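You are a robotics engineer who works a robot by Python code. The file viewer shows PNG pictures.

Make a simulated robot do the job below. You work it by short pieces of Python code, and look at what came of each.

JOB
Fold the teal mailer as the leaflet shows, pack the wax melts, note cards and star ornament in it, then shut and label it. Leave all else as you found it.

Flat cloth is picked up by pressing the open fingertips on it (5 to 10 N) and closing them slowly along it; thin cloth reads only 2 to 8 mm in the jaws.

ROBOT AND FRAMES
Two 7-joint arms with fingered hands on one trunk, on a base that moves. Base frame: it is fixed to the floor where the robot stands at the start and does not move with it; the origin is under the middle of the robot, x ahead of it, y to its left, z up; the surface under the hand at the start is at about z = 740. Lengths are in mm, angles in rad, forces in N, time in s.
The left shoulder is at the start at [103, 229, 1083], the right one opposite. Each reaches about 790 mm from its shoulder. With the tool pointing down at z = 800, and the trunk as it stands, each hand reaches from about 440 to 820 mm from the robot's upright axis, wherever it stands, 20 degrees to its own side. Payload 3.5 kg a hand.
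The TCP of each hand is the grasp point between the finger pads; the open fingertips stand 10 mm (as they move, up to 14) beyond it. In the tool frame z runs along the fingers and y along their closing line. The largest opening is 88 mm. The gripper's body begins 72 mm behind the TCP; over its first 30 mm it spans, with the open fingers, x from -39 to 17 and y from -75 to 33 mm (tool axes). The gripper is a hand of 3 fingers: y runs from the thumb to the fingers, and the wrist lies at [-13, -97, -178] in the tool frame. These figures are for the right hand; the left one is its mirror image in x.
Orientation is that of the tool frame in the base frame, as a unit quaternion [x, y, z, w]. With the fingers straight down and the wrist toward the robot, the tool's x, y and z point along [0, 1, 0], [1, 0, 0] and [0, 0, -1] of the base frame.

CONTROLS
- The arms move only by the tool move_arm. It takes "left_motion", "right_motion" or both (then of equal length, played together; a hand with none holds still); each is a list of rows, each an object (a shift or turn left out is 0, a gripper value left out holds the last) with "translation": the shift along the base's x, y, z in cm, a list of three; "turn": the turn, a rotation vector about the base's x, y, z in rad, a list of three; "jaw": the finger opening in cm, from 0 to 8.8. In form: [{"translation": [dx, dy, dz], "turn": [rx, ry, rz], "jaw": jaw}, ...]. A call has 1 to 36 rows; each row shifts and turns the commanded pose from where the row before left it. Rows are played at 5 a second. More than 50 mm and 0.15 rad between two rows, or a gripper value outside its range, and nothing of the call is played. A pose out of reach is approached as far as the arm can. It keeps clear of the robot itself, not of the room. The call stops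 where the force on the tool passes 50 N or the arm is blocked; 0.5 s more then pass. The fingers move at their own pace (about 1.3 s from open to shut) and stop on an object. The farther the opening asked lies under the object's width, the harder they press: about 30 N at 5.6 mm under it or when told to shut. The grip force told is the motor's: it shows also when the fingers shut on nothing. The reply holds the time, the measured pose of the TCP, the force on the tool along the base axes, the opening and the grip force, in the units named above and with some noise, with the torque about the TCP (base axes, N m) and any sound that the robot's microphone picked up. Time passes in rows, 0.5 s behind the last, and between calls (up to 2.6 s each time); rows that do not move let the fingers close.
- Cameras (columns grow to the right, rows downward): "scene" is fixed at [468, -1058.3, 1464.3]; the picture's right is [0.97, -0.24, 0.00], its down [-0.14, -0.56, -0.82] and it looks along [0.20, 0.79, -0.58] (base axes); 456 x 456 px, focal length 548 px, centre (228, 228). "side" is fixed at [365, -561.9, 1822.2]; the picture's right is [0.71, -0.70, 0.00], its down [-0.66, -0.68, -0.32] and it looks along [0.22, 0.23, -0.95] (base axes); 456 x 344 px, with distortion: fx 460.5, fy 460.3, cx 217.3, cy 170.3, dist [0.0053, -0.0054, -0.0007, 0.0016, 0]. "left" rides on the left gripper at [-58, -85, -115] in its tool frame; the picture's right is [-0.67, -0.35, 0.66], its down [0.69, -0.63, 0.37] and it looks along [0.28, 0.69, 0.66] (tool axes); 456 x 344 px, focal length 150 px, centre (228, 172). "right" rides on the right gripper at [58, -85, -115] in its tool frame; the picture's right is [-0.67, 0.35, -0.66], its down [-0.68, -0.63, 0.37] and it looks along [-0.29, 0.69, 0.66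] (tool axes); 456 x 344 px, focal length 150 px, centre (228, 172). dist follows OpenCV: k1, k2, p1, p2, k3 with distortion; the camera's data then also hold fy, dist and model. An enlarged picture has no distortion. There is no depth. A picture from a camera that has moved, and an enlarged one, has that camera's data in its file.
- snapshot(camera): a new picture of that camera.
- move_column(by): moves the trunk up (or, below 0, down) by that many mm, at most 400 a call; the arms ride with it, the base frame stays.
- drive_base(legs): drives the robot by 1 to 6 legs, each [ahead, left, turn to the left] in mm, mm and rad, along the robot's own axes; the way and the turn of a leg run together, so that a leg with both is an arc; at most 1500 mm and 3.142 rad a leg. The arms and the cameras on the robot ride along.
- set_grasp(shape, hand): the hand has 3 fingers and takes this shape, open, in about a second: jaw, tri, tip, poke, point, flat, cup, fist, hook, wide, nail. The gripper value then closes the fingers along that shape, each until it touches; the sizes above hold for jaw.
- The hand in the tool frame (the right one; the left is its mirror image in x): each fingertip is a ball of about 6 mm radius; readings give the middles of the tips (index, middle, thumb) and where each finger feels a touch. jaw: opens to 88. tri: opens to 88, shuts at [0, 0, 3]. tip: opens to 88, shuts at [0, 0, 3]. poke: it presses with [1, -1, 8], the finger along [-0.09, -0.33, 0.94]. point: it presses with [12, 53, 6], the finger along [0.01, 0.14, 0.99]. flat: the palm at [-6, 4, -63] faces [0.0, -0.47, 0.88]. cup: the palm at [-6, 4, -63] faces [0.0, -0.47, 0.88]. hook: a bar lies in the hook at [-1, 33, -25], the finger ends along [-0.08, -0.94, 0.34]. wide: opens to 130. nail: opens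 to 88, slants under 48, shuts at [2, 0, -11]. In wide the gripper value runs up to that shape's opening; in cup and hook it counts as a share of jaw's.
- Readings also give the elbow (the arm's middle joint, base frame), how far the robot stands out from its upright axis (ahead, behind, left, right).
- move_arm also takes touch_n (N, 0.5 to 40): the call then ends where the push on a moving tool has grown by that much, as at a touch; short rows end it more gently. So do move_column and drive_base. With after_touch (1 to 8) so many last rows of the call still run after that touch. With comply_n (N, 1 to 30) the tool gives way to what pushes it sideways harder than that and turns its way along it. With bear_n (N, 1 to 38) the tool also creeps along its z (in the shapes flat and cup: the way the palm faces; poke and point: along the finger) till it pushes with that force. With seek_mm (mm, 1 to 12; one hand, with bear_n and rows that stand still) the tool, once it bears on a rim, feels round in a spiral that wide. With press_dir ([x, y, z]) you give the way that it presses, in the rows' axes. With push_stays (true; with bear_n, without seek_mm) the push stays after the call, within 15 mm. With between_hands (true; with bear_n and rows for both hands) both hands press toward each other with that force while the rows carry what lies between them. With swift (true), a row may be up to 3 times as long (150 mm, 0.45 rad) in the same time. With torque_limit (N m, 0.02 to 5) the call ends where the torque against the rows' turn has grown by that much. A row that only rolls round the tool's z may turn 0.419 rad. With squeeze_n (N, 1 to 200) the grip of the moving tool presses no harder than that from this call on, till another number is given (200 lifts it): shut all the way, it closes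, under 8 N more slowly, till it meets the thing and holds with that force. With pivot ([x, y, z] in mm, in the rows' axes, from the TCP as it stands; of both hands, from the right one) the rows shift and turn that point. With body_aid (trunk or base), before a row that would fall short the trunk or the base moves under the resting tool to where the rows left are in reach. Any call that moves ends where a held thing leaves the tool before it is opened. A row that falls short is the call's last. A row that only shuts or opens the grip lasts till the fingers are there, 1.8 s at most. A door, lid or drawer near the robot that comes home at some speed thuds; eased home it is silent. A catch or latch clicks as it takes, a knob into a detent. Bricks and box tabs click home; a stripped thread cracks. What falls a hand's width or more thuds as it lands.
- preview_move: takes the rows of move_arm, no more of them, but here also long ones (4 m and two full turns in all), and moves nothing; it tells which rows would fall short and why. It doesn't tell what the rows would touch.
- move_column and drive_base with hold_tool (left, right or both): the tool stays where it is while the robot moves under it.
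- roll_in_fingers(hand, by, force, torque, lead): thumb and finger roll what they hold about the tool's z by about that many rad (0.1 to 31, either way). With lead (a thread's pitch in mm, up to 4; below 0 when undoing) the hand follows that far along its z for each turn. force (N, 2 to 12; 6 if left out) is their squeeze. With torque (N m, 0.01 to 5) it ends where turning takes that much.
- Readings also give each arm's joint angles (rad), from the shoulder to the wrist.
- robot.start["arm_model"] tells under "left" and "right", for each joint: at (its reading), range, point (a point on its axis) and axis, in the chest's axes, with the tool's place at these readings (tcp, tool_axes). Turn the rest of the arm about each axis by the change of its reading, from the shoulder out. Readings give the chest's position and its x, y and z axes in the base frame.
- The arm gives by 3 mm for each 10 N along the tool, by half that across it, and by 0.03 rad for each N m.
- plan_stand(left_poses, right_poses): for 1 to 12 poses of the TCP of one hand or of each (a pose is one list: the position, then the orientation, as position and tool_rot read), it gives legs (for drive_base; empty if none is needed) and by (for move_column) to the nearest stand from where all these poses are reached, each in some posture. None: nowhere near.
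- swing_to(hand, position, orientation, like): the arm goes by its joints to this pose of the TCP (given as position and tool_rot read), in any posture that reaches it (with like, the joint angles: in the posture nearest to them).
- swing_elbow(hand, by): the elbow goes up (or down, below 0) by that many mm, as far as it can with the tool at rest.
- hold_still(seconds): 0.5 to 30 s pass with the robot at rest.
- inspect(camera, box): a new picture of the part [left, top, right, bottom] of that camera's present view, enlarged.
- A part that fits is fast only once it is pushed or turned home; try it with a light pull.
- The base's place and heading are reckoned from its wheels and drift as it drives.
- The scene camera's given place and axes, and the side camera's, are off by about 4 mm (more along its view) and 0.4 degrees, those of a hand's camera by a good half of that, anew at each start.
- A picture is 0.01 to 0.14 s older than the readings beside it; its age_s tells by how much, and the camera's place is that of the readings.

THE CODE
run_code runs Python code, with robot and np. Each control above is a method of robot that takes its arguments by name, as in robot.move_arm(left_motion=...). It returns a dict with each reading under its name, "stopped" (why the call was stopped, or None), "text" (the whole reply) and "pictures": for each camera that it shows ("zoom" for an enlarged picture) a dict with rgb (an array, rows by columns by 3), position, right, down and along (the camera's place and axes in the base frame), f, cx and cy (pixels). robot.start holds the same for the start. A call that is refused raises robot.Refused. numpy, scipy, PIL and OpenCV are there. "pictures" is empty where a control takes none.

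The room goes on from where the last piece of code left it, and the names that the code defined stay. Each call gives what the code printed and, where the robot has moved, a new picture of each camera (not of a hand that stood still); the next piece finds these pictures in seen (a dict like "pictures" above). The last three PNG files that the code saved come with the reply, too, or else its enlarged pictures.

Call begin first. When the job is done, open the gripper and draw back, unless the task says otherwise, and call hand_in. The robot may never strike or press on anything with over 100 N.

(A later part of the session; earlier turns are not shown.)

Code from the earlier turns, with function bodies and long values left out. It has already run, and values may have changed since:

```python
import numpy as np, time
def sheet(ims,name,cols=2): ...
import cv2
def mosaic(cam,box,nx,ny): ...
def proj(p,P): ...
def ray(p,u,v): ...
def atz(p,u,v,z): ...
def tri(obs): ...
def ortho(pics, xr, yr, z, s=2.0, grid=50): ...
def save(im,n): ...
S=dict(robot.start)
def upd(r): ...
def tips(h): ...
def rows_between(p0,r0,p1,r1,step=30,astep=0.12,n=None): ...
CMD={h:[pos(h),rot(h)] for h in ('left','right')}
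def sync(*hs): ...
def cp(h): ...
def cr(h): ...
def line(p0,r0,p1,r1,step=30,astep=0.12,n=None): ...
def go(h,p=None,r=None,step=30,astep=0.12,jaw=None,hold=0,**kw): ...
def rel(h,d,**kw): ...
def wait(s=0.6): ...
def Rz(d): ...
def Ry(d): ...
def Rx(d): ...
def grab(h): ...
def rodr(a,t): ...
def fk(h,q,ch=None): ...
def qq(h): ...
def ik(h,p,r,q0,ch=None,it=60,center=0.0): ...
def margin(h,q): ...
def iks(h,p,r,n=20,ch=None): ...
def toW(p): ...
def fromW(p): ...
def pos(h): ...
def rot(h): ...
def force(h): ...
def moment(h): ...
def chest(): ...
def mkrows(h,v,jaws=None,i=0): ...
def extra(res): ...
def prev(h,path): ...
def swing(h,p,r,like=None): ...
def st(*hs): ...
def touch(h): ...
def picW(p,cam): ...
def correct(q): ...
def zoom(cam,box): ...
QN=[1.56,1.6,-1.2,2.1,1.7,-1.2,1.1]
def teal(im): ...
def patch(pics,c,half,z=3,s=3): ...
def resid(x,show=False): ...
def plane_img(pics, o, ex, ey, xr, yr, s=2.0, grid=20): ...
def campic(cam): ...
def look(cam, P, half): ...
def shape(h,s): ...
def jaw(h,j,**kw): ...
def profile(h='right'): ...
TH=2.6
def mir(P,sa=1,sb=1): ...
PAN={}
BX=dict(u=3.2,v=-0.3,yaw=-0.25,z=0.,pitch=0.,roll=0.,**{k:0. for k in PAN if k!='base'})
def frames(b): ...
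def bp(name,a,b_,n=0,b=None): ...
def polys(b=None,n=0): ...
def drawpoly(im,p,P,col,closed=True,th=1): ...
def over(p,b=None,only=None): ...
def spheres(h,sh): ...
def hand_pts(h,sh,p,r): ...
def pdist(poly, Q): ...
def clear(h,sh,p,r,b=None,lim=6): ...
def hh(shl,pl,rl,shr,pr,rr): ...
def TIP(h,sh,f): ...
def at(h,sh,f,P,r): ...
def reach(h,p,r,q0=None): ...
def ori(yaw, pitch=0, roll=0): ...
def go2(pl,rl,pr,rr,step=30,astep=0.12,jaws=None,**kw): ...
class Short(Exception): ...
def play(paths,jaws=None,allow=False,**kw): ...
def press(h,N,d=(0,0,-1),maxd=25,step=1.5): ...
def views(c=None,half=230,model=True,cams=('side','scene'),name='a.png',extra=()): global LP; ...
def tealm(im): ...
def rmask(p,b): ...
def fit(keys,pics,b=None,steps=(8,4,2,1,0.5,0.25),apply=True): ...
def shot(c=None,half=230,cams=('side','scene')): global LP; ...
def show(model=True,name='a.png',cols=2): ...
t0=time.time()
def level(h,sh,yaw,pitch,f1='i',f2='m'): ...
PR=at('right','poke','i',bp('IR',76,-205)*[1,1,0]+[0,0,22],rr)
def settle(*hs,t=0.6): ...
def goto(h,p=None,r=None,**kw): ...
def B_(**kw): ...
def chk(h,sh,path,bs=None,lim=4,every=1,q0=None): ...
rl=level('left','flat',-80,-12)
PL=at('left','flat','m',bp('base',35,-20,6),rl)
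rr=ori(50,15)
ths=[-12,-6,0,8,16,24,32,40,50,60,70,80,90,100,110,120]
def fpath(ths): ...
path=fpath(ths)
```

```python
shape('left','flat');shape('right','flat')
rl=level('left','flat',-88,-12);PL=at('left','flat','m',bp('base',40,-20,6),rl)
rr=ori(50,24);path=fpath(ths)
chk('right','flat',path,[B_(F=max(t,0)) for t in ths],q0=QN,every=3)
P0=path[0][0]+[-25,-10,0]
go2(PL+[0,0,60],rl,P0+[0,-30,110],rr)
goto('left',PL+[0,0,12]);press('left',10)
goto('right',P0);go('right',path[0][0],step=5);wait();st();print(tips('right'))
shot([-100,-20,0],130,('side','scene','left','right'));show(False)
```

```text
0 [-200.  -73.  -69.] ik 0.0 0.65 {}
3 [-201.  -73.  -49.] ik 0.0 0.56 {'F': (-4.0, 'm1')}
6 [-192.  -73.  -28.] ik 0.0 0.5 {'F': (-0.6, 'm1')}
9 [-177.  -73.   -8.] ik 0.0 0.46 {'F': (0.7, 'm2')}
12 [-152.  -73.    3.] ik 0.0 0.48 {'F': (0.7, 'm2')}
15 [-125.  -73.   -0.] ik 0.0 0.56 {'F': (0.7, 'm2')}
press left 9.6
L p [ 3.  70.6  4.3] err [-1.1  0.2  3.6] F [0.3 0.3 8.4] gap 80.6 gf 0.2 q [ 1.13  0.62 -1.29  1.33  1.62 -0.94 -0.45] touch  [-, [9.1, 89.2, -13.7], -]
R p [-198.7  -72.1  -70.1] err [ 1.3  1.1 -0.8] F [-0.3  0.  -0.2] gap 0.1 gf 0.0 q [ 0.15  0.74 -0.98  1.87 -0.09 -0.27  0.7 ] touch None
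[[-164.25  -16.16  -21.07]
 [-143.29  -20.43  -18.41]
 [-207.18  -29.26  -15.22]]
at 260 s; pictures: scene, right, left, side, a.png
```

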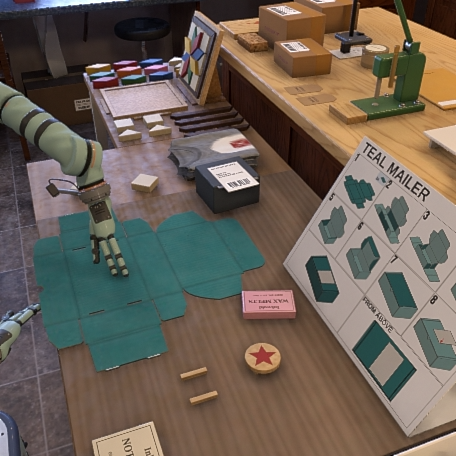

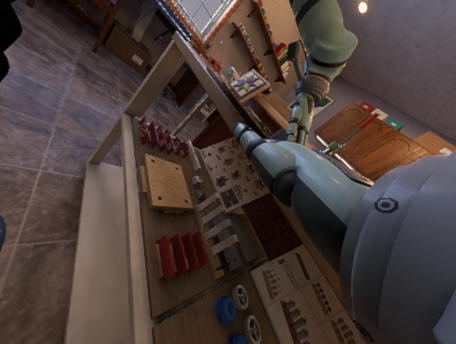

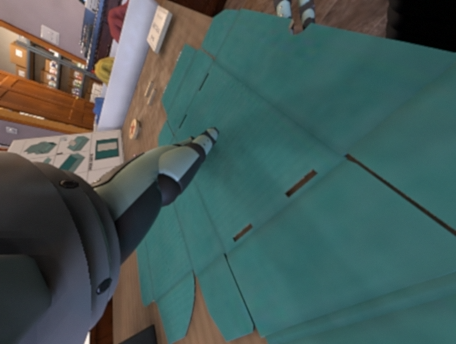

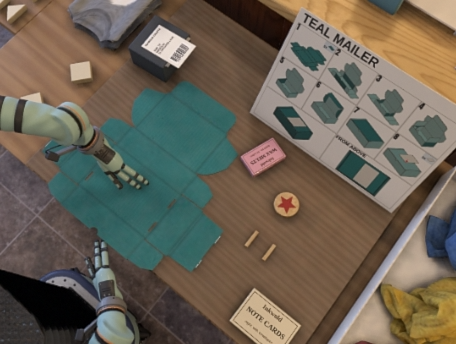

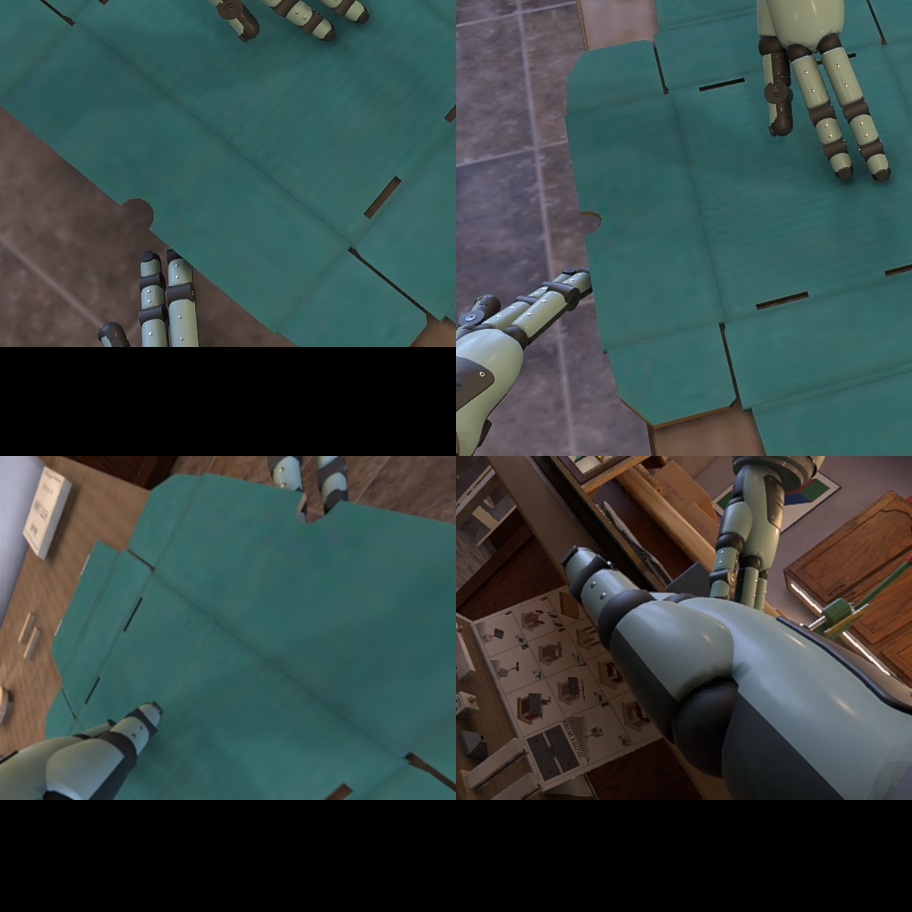

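```python
wait(1);f0=force('right')
def dense(path,h,step=3):
    out=[];p,r=CMD[h]
    for p1,r1 in path: out+=line(p,r,p1,r1,step,0.05);p,r=p1,r1
    return out
for seg in ([-6,0,8],[16,24],[32,40],[50,60]):
    play({'right':dense(fpath(seg),'right',4)});wait(1);print(seg[-1],force('right')-f0,touch('right'),force('left'))
BX['F']=60;fit(['F','u','yaw'],shot([-70,0,20],200),steps=(4,2,1));a=over(LP['scene'])
rel('right',[-25,-10,-8],step=5);wait(1.5)
fit(['F'],shot([-70,0,20],200),steps=(8,4,2,1));sheet([a,over(LP['scene'])],'a.png');print(touch('right'))
```

```text
8 [-1.13  0.64 -0.8 ]  [-, [-11.3, 81.7, -28.0], -] [1.09 0.68 9.3 ]
24 [-1.47  2.09 -2.  ]  [-, [-10.8, 79.0, -34.1], -] [ 1.97  0.47 11.8 ]
40 [-1.55  0.48 -3.7 ]  [-, [-12.2, 90.2, -21.3], -] [ 1.38  0.64 14.6 ]
60 [-4.2  -0.61 -2.7 ]  [-, [-11.9, 91.0, -20.6], -] [ 2.82  1.68 15.2 ]
{'F': 44, 'u': -22.7, 'yaw': 0.6}
{'F': 33}
 [-, [-11.7, 92.9, -20.9], -]
at 274 s; pictures: scene, right, left, side, a.png
```

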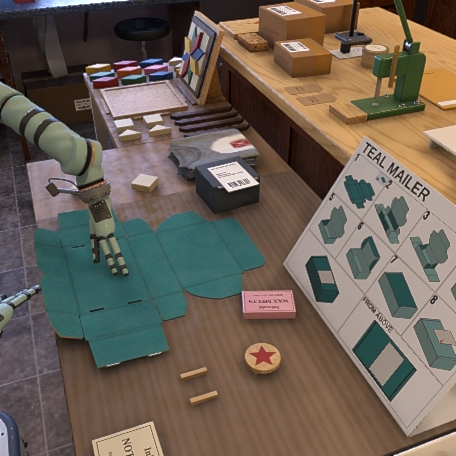

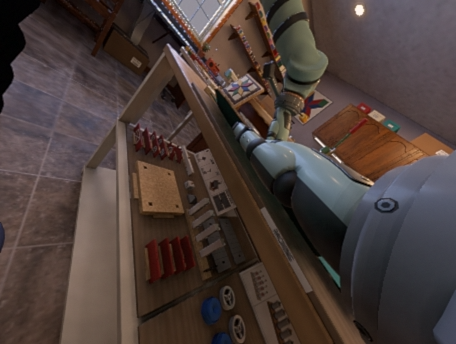

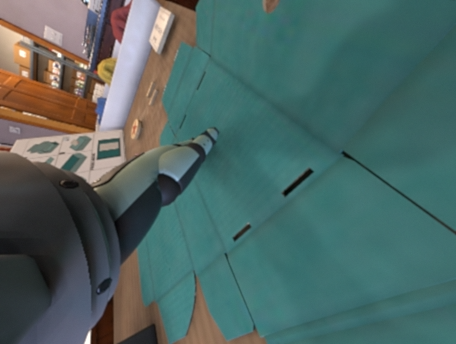

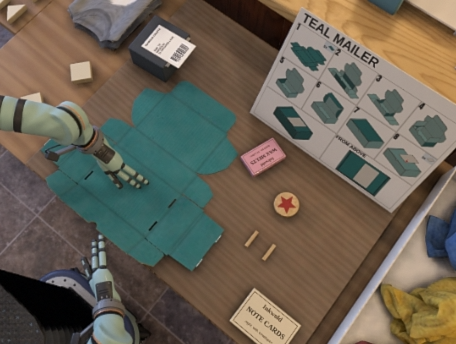

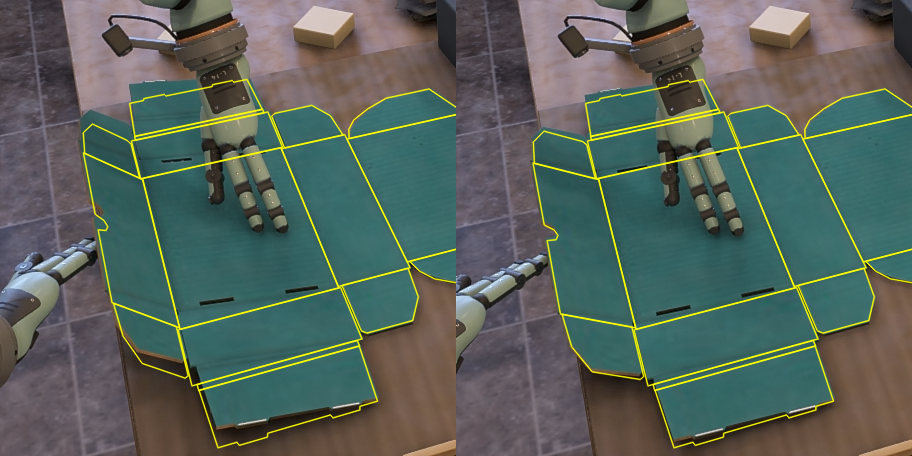

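```python
ims=[]
rel('right',[-5,0,-10],step=4);wait(1);print(force('right')-f0,touch('right'),force('left'))
rel('right',[-20,-10,-15],step=4);wait(1);print(force('right')-f0,touch('right'),force('left'))
fit(['F'],shot([-70,0,20],200),steps=(8,4,2,1));a=over(LP['scene'])
wait(8)
fit(['F'],shot([-70,0,20],200),steps=(8,4,2,1));sheet([a,over(LP['scene'])],'a.png')
```

```text
[-2.14 -0.25 -1.5 ]  [-, [-11.8, 94.9, -19.2], -] [ 0.66 -0.38  9.5 ]
[-0.33 -0.26  0.6 ] None [ 1.1  -0.93  8.1 ]
{'F': 17}
{'F': 17}
at 288 s; pictures: scene, right, left, side, a.png
```

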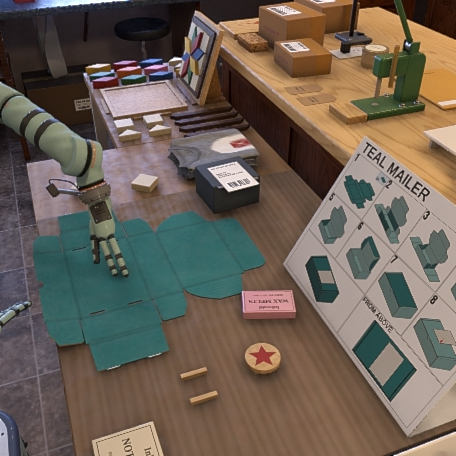

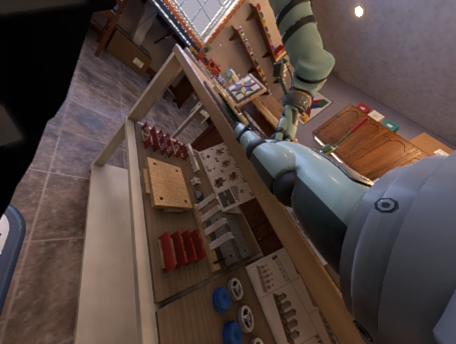

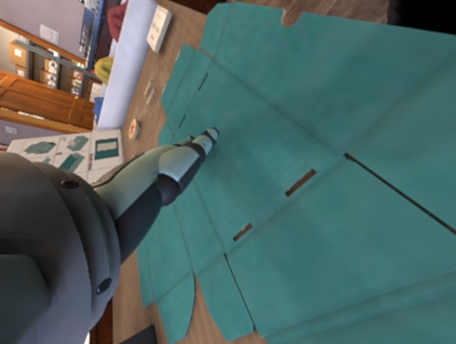

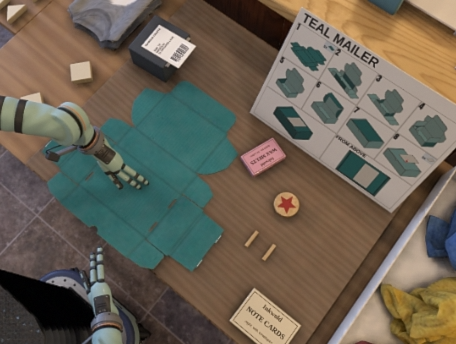

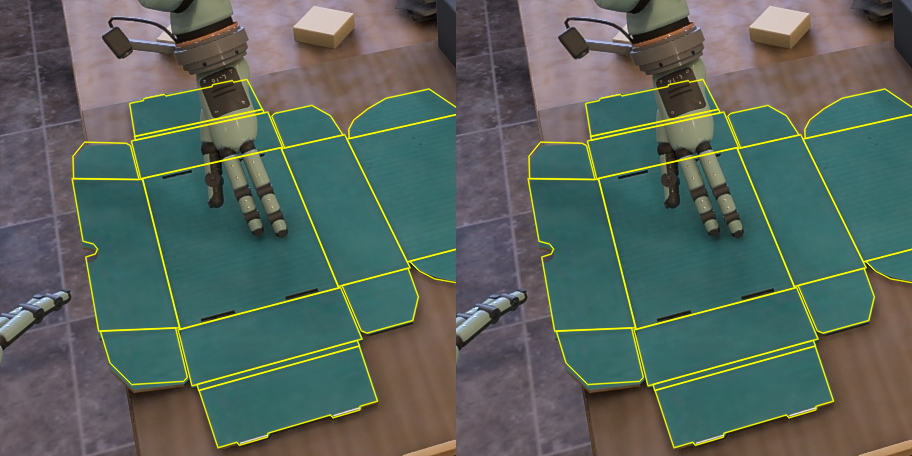

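```python
rel('left',[0,0,50]);shape('left','poke');settle()
rl=ori(-88,4);PL=at('left','poke','i',bp('base',-5,-24,7),rl)
print(clear('left','poke',PL,rl,B_(F=125),lim=25),hh('poke',PL,rl,'flat',*fpath([125])[0]),reach('left',PL,rl))
goto('left',PL+[0,0,14],rl);press('left',13);st('left');print(tips('left')[0])
goto('right',fpath([8])[0][0]+[-12,0,-3]);wait(1);f0=force('right')
for seg in ([12,24,32],[40,50,60],[70,80,90]):
    play({'right':dense(fpath(seg),'right',4)});wait(.6);print(seg[-1],force('right')-f0,touch('right'),S['right_fingertips'][1],force('left'))
BX['F']=82;fit(['F','u','yaw'],shot([-70,0,20],200),steps=(4,2,1));show()
```

```text
{'base': (-0.3, 'i2'), 'F': (11.6, 'i0'), 'table': (2.3, 'i2')} (22.5, 'i0', 'm2') (array([ 1.05,  0.43, -1.12,  1.18,  1.84, -0.97, -0.62]), np.float64(0.0), np.float64(0.83))
press left 12.3
L p [-25.4 -22.7  10.6] err [-1.2 -0.9  6. ] F [ 0.6  2.6 12.9] gap 0.0 gf 0.1 q [ 1.08  0.44 -1.16  1.19  1.86 -0.94 -0.62] touch  [[-3.8, 1.6, 8.0], -, -]
[-26.86 -21.97   8.65]
32 [-4.06  0.58 -2.5 ]  [-, [-12.8, 93.1, -21.2], -] [-8.4, 88.9, -15.9] [ 0.41  3.48 12.9 ]
60 [-2.46 -1.22 -3.9 ]  [-, [-12.3, 94.9, -15.1], -] [-10.3, 88.3, -15.8] [ 1.58  3.14 14.1 ]
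90 [-4.04  1.58 -1.  ]  [-, [-12.4, 96.7, -17.2], -] [-8.5, 90.8, -18.3] [ 2.33 -0.78 11.9 ]
{'F': 85, 'u': -18.7, 'yaw': 0.6}
at 311 s; pictures: scene, right, left, side, a.png
```

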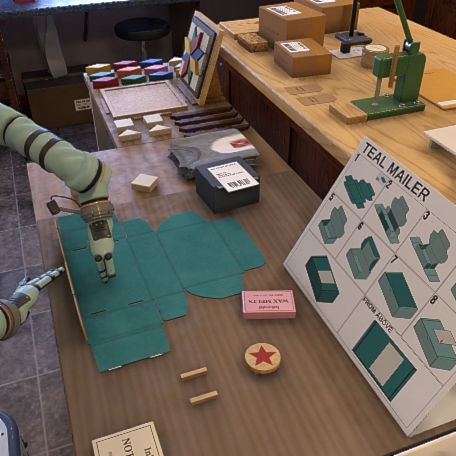

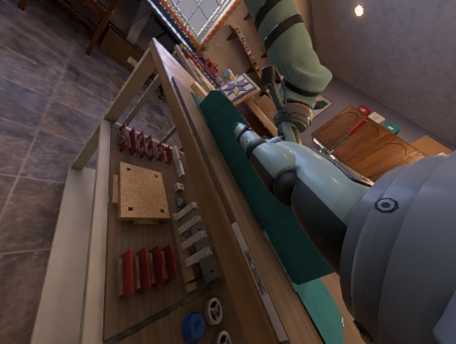

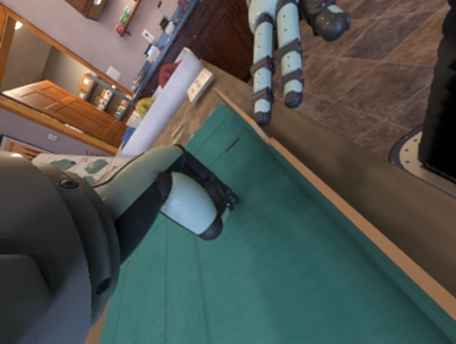

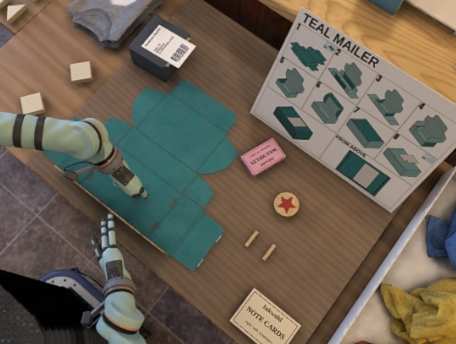

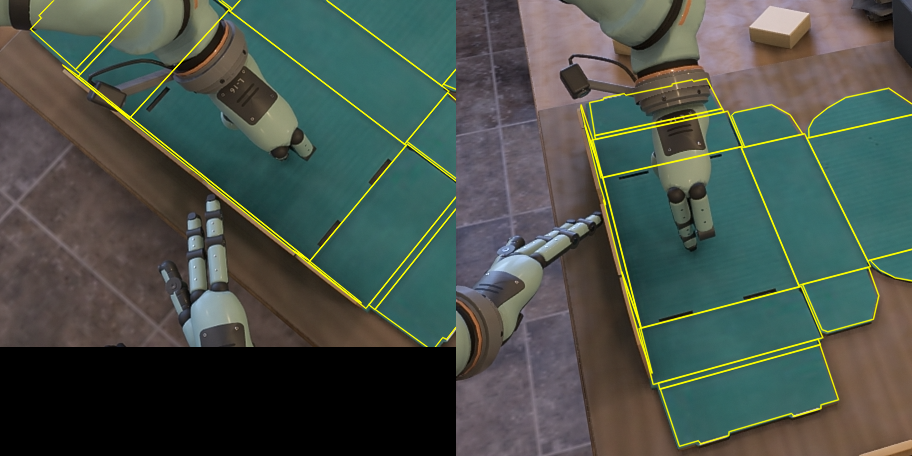

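```python
play({'right':dense(fpath([90,100,110,118]),'right',4)});wait(1);print(force('right')-f0,touch('right'),force('left'))
BX['F']=112;fit(['F','u','yaw'],shot([-70,0,20],200),steps=(4,2,1));a=[over(p) for p in LP.values()]
play({'right':dense(fpath([105,90,75,62]),'right',4)});wait(1);print(force('right')-f0,touch('right'),force('left'))
BX['F']=88;fit(['F','u','yaw'],shot([-70,0,20],200),steps=(4,2,1));sheet(a+[over(p) for p in LP.values()],'a.png')
```

```text
[-2.72  0.82  2.4 ]  [-, [-13.0, 91.1, -13.0], -] [ 2.74  0.18 12.4 ]
{'F': 108, 'u': -20.7, 'yaw': 0.6}
[ 1.02  0.99 -0.6 ] None [ 0.24  3.8  13.5 ]
{'F': 94, 'u': -24.7, 'yaw': 1.8}
at 319 s; pictures: scene, right, side, a.png
```

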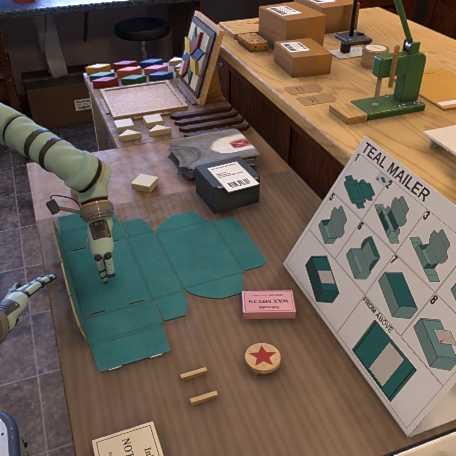

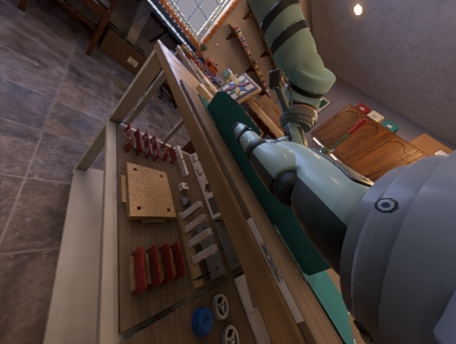

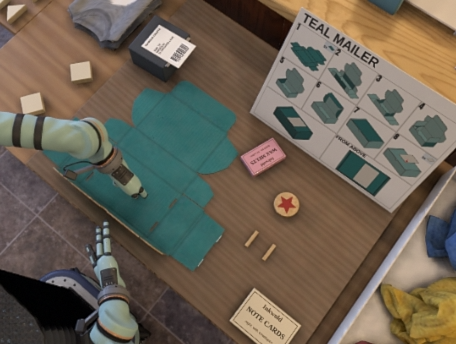

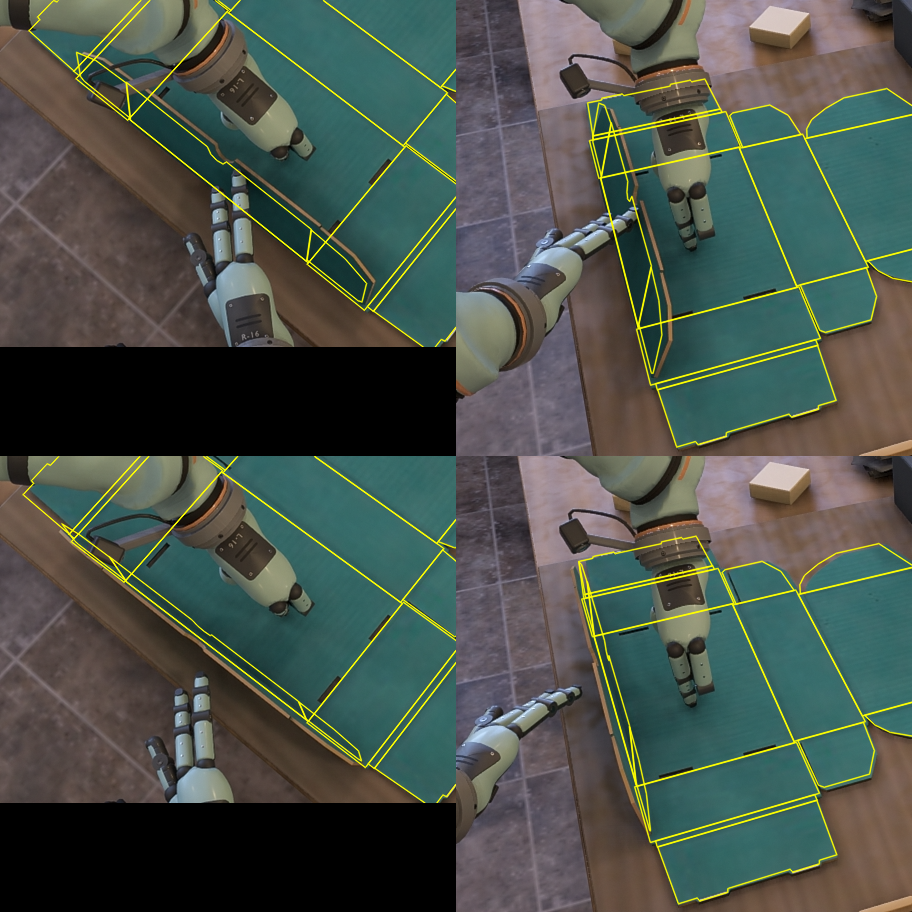

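```python
from matplotlib.path import Path as MPath
def mk_edges():
    hinges={k:[] for k in PAN}
    for k,(par,hp,ax,poly) in PAN.items():
        if par: hinges[k].append((np.array(hp),np.array(ax)));hinges[par].append((np.array(hp),np.array(ax)))
    E={}
    for k in PAN:
        P=np.array(PAN[k][3],float);segs=[]
        for a,b in zip(P,np.roll(P,-1,0)):
            cr2=lambda u,v:u[0]*v[1]-u[1]*v[0]
            if any(abs(cr2(a-h,x))<0.6 and abs(cr2(b-h,x))<0.6 for h,x in hinges[k]): continue
            n=int(np.ceil(np.linalg.norm(b-a)/18))
            for i in range(n): segs.append([a+(b-a)*i/n,a+(b-a)*(i+1)/n])
        if segs:
            s=np.array(segs);d=s[:,1]-s[:,0];nn=np.c_[d[:,1],-d[:,0]];nn/=np.linalg.norm(nn,axis=1)[:,None]
            ins=MPath(P).contains_points(s.mean(1)+nn*0.3);nn[ins]*=-1
            E[k]=(s,nn)
    return E
EDG=mk_edges();PP={k:MPath(np.array(PAN[k][3],float)) for k in PAN}
def visible(o,X,T):
    vis=np.ones(len(X),bool)
    for k in PAN:
        R,t=T[k];ol=(o-t)@R;Xl=(X-t)@R;den=ol[2]-Xl[:,2];s=ol[2]/np.where(np.abs(den)<1e-9,1e-9,den)
        L=np.linalg.norm(X-o,axis=1);m=(s>0)&(s<1-1.0/L)
        if m.any():
            H=ol[:2]+(Xl[m,:2]-ol[:2])*s[m,None];i=np.where(m)[0];vis[i[PP[k].contains_points(H)]]=False
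    return vis
def clipP(p,P):
    d=(P-p['position'])@p['along']
    if d.min()>=10: return P
    Q=[]
    for i in range(len(P)):
        j=(i+1)%len(P)
        if d[i]>=10: Q.append(P[i])
        if (d[i]>=10)!=(d[j]>=10): Q.append(P[i]+(P[j]-P[i])*(10-d[i])/(d[j]-d[i]))
    return np.array(Q) if len(Q)>2 else None
P3={k:np.c_[np.array(PAN[k][3],float),np.zeros(len(PAN[k][3]))] for k in PAN}
def rmask(p,b,SS=2):
    h,w=p['rgb'].shape[:2];M=np.zeros((h*SS,w*SS),np.uint8);T=frames(b);o=p['position']
    px=lambda P:np.clip((proj(p,P)*SS-0.5)*16,-1e6,1e6).astype(np.int32)
    Qs=[];Ms=[]
    for k in PAN:
        R,t=T[k];sg=np.sign((o-t)@R[:,2])
        P=clipP(p,(P3[k]+[0,0,sg*TH/2])@R.T+t)
        if P is not None: cv2.fillPoly(M,[px(P)],255,8,4)
        if k in EDG:
            s,nn=EDG[k];s3=s@R[:,:2].T+t;n3=nn@R[:,:2].T;mid=s3.mean(1)+n3*0.4;f=(((o-mid)*n3).sum(1)>0)&((mid-o)@p['along']>30)
            z=R[:,2]*TH/2*0.85
            Qs.append(np.stack([s3[f,0]+z,s3[f,1]+z,s3[f,1]-z,s3[f,0]-z],1));Ms.append(mid[f])
    Qs=np.concatenate(Qs);Ms=np.concatenate(Ms)
    if len(Ms):
        for q in px(Qs[visible(o,Ms,T)]): cv2.fillConvexPoly(M,q,0,8,4)
    return cv2.resize(M,(w,h),interpolation=cv2.INTER_AREA).astype(np.float32)/255
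def scan(key,vals,pics,b=None):
    b=dict(b or BX);Wt=[0.5-tealm(p['rgb']) for p in pics]
    c=[sum((rmask(p,dict(b,**{key:v}))*W).sum() for p,W in zip(pics,Wt)) for v in vals]
    BX[key]=float(vals[int(np.argmin(c))]);return BX[key]
def over(p,b=None,only=None):
    im=p['rgb'].copy();T=frames(b or BX);X=[]
    for k in PAN:
        if only is not None and k not in only: continue
        P=P3[k]@T[k][0].T+T[k][1]
        for a,c in zip(P,np.roll(P,-1,0)):
            n=max(1,int(np.linalg.norm(c-a)/5));X+=[a+(c-a)*i/n for i in range(n)]
    X=np.array(X);X=X[(X-p['position'])@p['along']>20];o=p['position']
    X2=X+(o-X)/np.linalg.norm(o-X,axis=1)[:,None]*2
    for u,v in proj(p,X[visible(o,X2,T)]):
        if 0<=u<im.shape[1] and 0<=v<im.shape[0]: cv2.circle(im,(int((u-.5)*16),int((v-.5)*16)),12,(255,255,0),-1,cv2.LINE_AA,4)
    return im
BX.update(u=-22.7,yaw=0.6);t0=time.time()
pics=shot([-40,0,20],240,('side','scene','left'))
print(scan('F',np.arange(70,100,1.5),pics));fit(['F','u','v','yaw'],pics,steps=(1,0.5));print(time.time()-t0);show()
```

```text
Traceback (most recent call last):
  File "code41", line 1, in <module>
    from matplotlib.path import Path as MPath
ModuleNotFoundError: No module named 'matplotlib'
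at 319 s; pictures: none, as the robot has not moved
```

```python
class MPath:
    def __init__(s,P):
        s.a=np.array(P,float);s.b=np.roll(s.a,-1,0);d=s.b-s.a;s.k=d[:,0]/np.where(d[:,1]==0,1e-9,d[:,1])
    def contains_points(s,Q):
        y=Q[:,1:2];c=(s.a[:,1]>y)!=(s.b[:,1]>y);return ((c&(Q[:,0:1]<s.a[:,0]+(y-s.a[:,1])*s.k)).sum(1)%2)==1
def mk_edges():
    hinges={k:[] for k in PAN}
    for k,(par,hp,ax,poly) in PAN.items():
        if par: hinges[k].append((np.array(hp),np.array(ax)));hinges[par].append((np.array(hp),np.array(ax)))
    E={}
    for k in PAN:
        P=np.array(PAN[k][3],float);segs=[]
        for a,b in zip(P,np.roll(P,-1,0)):
            cr2=lambda u,v:u[0]*v[1]-u[1]*v[0]
            if any(abs(cr2(a-h,x))<0.6 and abs(cr2(b-h,x))<0.6 for h,x in hinges[k]): continue
            n=int(np.ceil(np.linalg.norm(b-a)/18))
            for i in range(n): segs.append([a+(b-a)*i/n,a+(b-a)*(i+1)/n])
        if segs:
            s=np.array(segs);d=s[:,1]-s[:,0];nn=np.c_[d[:,1],-d[:,0]];nn/=np.linalg.norm(nn,axis=1)[:,None]
            ins=MPath(P).contains_points(s.mean(1)+nn*0.3);nn[ins]*=-1
            E[k]=(s,nn)
    return E
EDG=mk_edges();PP={k:MPath(np.array(PAN[k][3],float)) for k in PAN}
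def visible(o,X,T):
    vis=np.ones(len(X),bool);L=np.linalg.norm(X-o,axis=1)
    for k in PAN:
        R,t=T[k];ol=(o-t)@R;Xl=(X-t)@R;den=ol[2]-Xl[:,2];s=ol[2]/np.where(np.abs(den)<1e-9,1e-9,den)
        m=(s>0)&(s<1-1.0/L)
        if m.any():
            H=ol[:2]+(Xl[m,:2]-ol[:2])*s[m,None];i=np.where(m)[0];vis[i[PP[k].contains_points(H)]]=False
    return vis
def clipP(p,P):
    d=(P-p['position'])@p['along']
    if d.min()>=10: return P
    Q=[]
    for i in range(len(P)):
        j=(i+1)%len(P)
        if d[i]>=10: Q.append(P[i])
        if (d[i]>=10)!=(d[j]>=10): Q.append(P[i]+(P[j]-P[i])*(10-d[i])/(d[j]-d[i]))
    return np.array(Q) if len(Q)>2 else None
P3={k:np.c_[np.array(PAN[k][3],float),np.zeros(len(PAN[k][3]))] for k in PAN}
def rmask(p,b,SS=2):
    h,w=p['rgb'].shape[:2];M=np.zeros((h*SS,w*SS),np.uint8);T=frames(b);o=p['position']
    px=lambda P:np.clip((proj(p,P)*SS-0.5)*16,-1e6,1e6).astype(np.int32)
    Qs=[];Ms=[]
    for k in PAN:
        R,t=T[k];sg=np.sign((o-t)@R[:,2])
        P=clipP(p,(P3[k]+[0,0,sg*TH/2])@R.T+t)
        if P is not None: cv2.fillPoly(M,[px(P)],255,8,4)
        if k in EDG:
            s,nn=EDG[k];s3=s@R[:,:2].T+t;n3=nn@R[:,:2].T;mid=s3.mean(1)+n3*0.4;f=(((o-mid)*n3).sum(1)>0)&((mid-o)@p['along']>30)
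            z=R[:,2]*TH/2*0.85
            Qs.append(np.stack([s3[f,0]+z,s3[f,1]+z,s3[f,1]-z,s3[f,0]-z],1));Ms.append(mid[f])
    Qs=np.concatenate(Qs);Ms=np.concatenate(Ms)
    if len(Ms):
        for q in px(Qs[visible(o,Ms,T)]): cv2.fillConvexPoly(M,q,0,8,4)
    return cv2.resize(M,(w,h),interpolation=cv2.INTER_AREA).astype(np.float32)/255
def scan(key,vals,pics,b=None):
    b=dict(b or BX);Wt=[0.5-tealm(p['rgb']) for p in pics]
    c=[sum((rmask(p,dict(b,**{key:v}))*W).sum() for p,W in zip(pics,Wt)) for v in vals]
    BX[key]=float(vals[int(np.argmin(c))]);return BX[key]
def over(p,b=None,only=None):
    im=p['rgb'].copy();T=frames(b or BX);X=[]
    for k in PAN:
        if only is not None and k not in only: continue
        P=P3[k]@T[k][0].T+T[k][1]
        for a,c in zip(P,np.roll(P,-1,0)):
            n=max(1,int(np.linalg.norm(c-a)/5));X+=[a+(c-a)*i/n for i in range(n)]
    X=np.array(X);X=X[(X-p['position'])@p['along']>20];o=p['position']
    X2=X+(o-X)/np.linalg.norm(o-X,axis=1)[:,None]*2
    for u,v in proj(p,X[visible(o,X2,T)]):
        if 0<=u<im.shape[1] and 0<=v<im.shape[0]: cv2.circle(im,(int((u-.5)*16),int((v-.5)*16)),12,(255,255,0),-1,cv2.LINE_AA,4)
    return im
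BX.update(u=-22.7,yaw=0.6);t0=time.time()
pics=shot([-40,0,20],240,('side','scene','left'))
print(scan('F',np.arange(70,100,1.5),pics));fit(['F','u','v','yaw'],pics,steps=(1,0.5));print(time.time()-t0);show()
```

```text
83.5
{'F': 82.5, 'u': -22.2, 'v': 0.2, 'yaw': 0.7}
6.138793706893921
at 319 s; pictures: a.png
```

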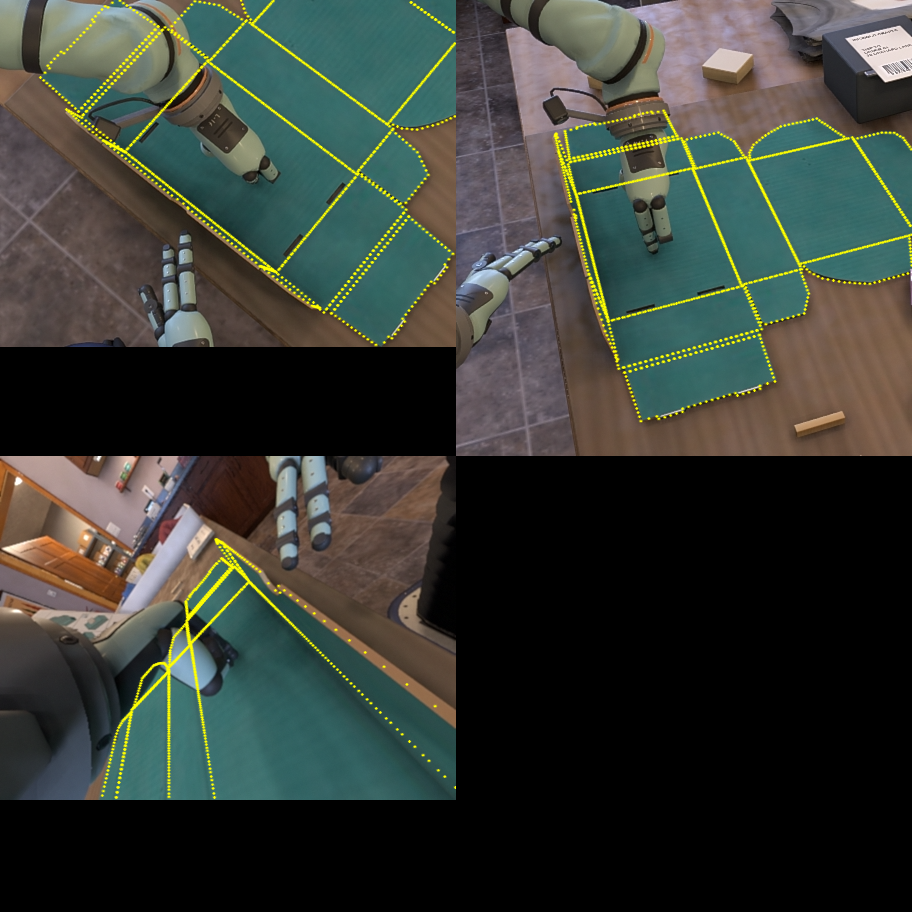

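```python
play({'right':dense(fpath([75,90,100,110,118,125]),'right',5)});wait(1);print(force('right')-f0,touch('right'),force('left'))
pics=shot([-40,0,20],200,('side','scene','left'));print('loaded',scan('F',np.arange(108,130,2),pics))
play({'right':dense(fpath([110,95,80,65]),'right',5)});wait(1)
pics=shot([-40,0,20],200,('side','scene','left'));print(scan('F',np.arange(78,98,1),pics))
go('right',cp('right')+[-20,-60,40]);rel('left',[0,0,90]);settle()
pics=shot([40,0,20],280,('side','scene'));fit(['F','u','v','yaw'],pics,steps=(1,0.5));show()
```

```text
[-3.39  1.1   0.8 ]  [-, [-14.0, 95.4, -17.6], -] [-0.02  3.22 13.6 ]
loaded 120.0
89.0
{'F': 88.0, 'u': -22.7, 'v': -0.8, 'yaw': 1.0}
at 330 s; pictures: scene, right, left, side, a.png
```

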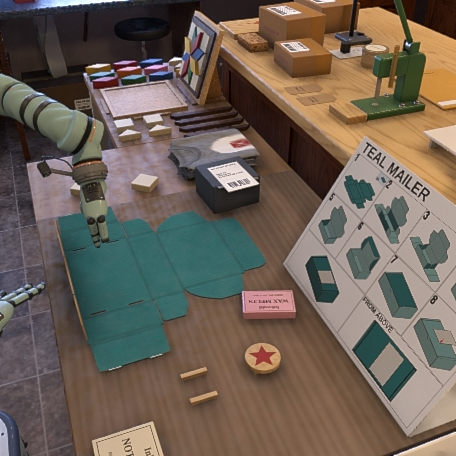

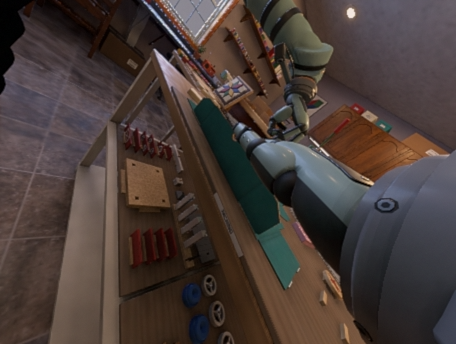

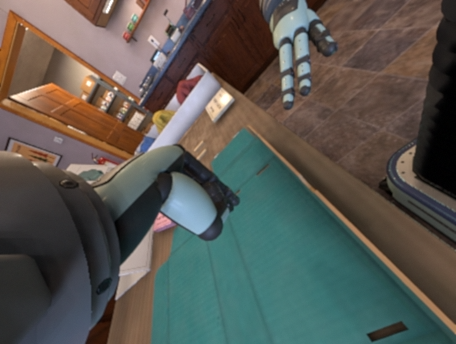

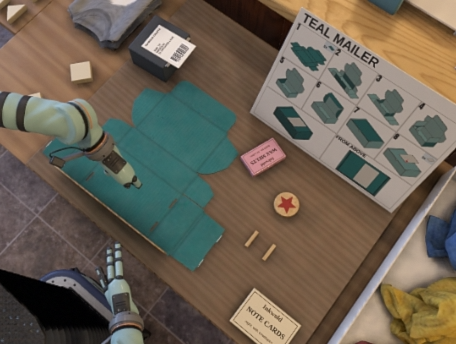

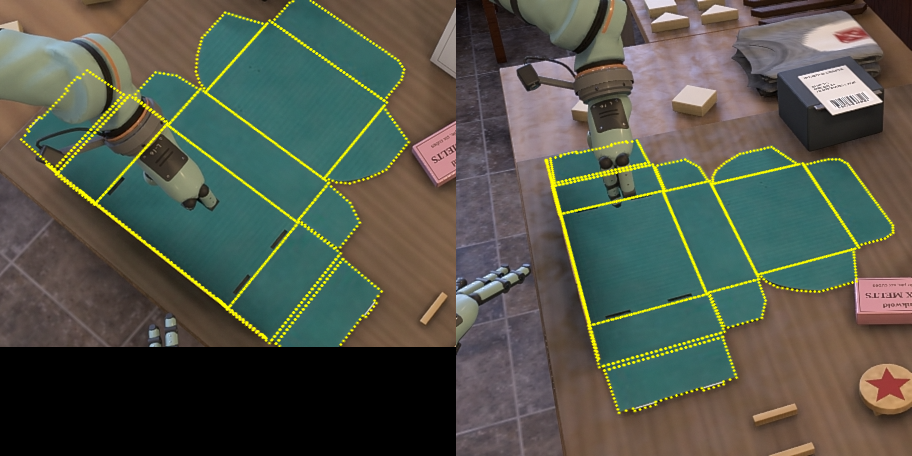

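```python
def pick(cam,P,half): 
    p=look(cam,P,half);return p
O={}
O['wax']=[pick(c,[246,-203,12],75) for c in('side','scene')]
O['star']=[pick(c,[165,-315,10],60) for c in('side','scene')]
O['print']=[pick(c,[300,170,50],110) for c in('side','scene')]
O['cards']=[pick('side',[30,-440,10],90),pick('scene',[30,-400,10],90)]
sheet([p['rgb'] for k in('wax','star') for p in O[k]],'a.png');sheet([p['rgb'] for k in('print','cards') for p in O[k]],'b.png')
full=mosaic('side',[0,0,456,344],3,3)
save(ortho(full,(-160,420),(-560,420),0,s=1.2),'c.png')
```

```text
at 330 s; pictures: a.png, b.png, c.png
```

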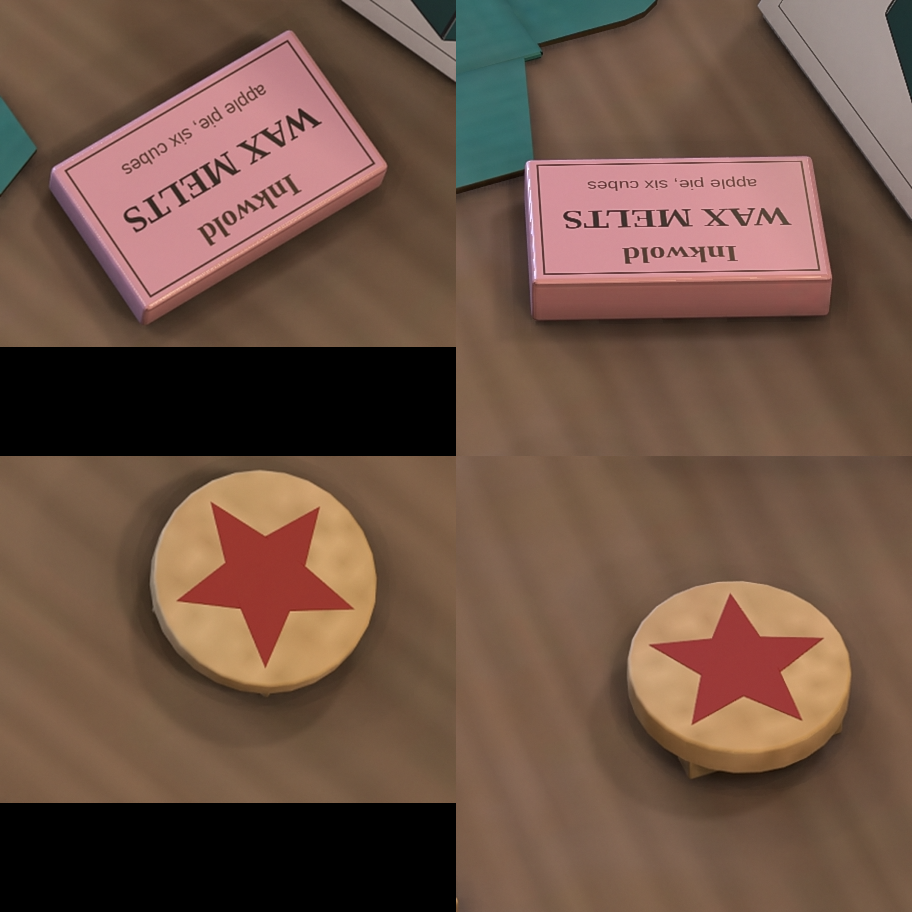

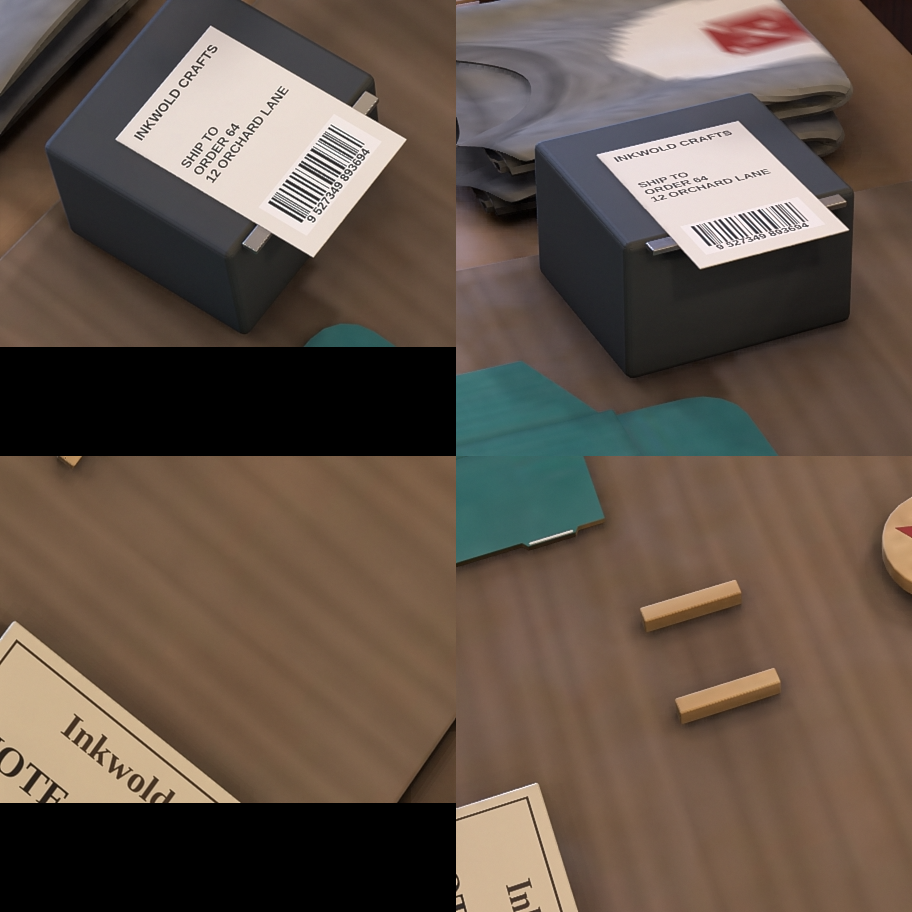

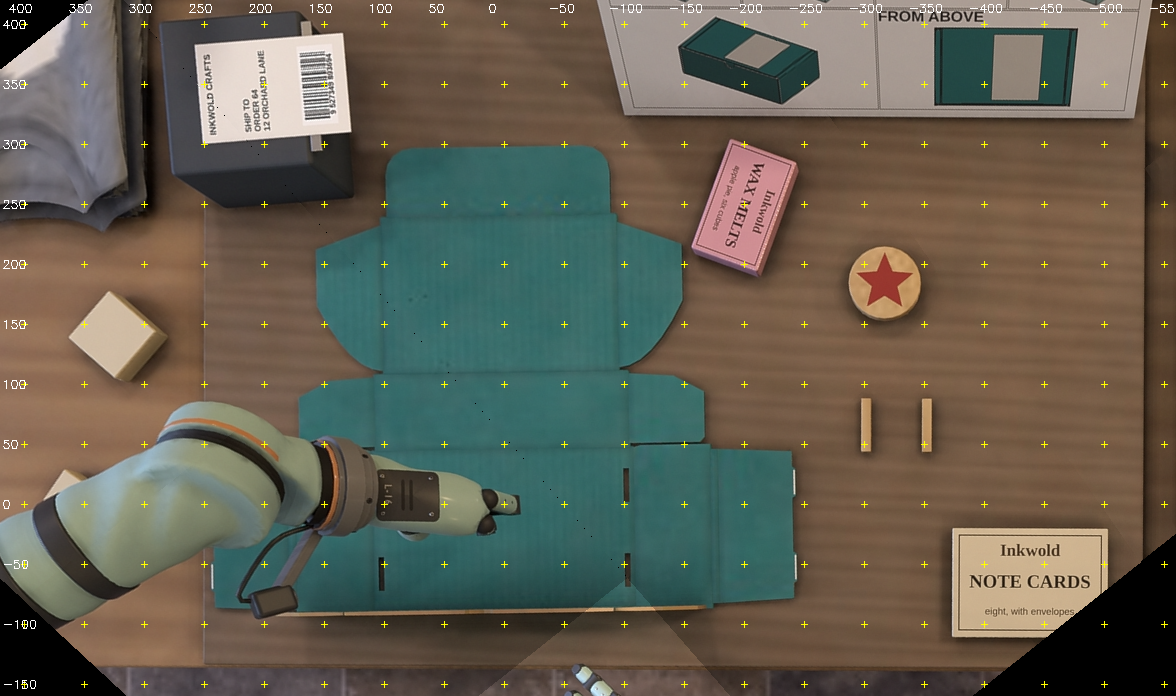

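```python
def T2(k,a,b): 
    X,e=tri([(O[k][0],*a),(O[k][1],*b)]);print(k,X.round(1),e[0]);return X
WAX=[T2('wax',(53,168),(527-456,158)),T2('wax',(291,31),(810-456,157)),T2('wax',(386,166),(831-456,277)),T2('wax',(147,308),(533-456,281))]
STAR=[T2('star',(211,502-456),(649-456,645-456)),T2('star',(319,507-456),(730-456,593-456)),T2('star',(354,609-456),(824-456,638-456)),T2('star',(266,668-456),(802-456,720-456)),T2('star',(177,601-456),(691-456,725-456))]
LAB=[T2('print',(116,138),(597-456,154)),T2('print',(210,26),(739-456,121)),T2('print',(406,139),(849-456,230)),T2('print',(314,257),(699-456,269))]
T2('print',(245,333),(632-456,377));T2('print',(243,243),(646-456,243));T2('cards',(14,622-456),(537-456,783-456))
print(atz(O['print'][1],849-456,319,0),atz(O['print'][1],541-456,270,0),atz(O['print'][1],632-456,377,0))
print(np.mean(STAR,0),[np.linalg.norm(WAX[i]-WAX[i-1]) for i in range(4)],[np.linalg.norm(LAB[i]-LAB[i-1]) for i in range(4)])
```

```text
wax [ 208.3 -160.    18.6] 0.0
wax [ 296.6 -192.2   17.6] 0.1
wax [ 277.6 -244.9   17. ] 0.3
wax [ 188.9 -213.    17.5] 0.3
star [ 177.6 -293.1    5.3] 12.9
star [ 185.1 -318.4   46.3] 9.1
star [ 184.8 -342.8   46.1] 6.5
star [ 177.3 -334.1    5. ] 13.8
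star [ 173.4 -301.1  -25.6] 1.4
print [269.  206.5  77.7] 0.1
print [344.9 213.   77.3] 0.4
print [354.4  99.1  76.7] 0.1
print [277.8  92.1  76.8] 0.4
print [256.  125.5   1.9] 0.4
print [263.6 123.3  75.9] 0.2
cards [ -22.4 -374.    15.7] 0.1
[374.23 137.82   0.  ] [247.3  235.37   0.  ] [257.29 128.19   0.  ]
[ 179.64 -317.89   15.4 ] [np.float64(56.498072273811765), np.float64(93.97887152449343), np.float64(56.06549748654526), np.float64(94.25708069619847)] [np.float64(114.79861424649141), np.float64(76.21852927699769), np.float64(114.27565339340987), np.float64(76.88877742173214)]
at 330 s; pictures: none, as the robot has not moved
```

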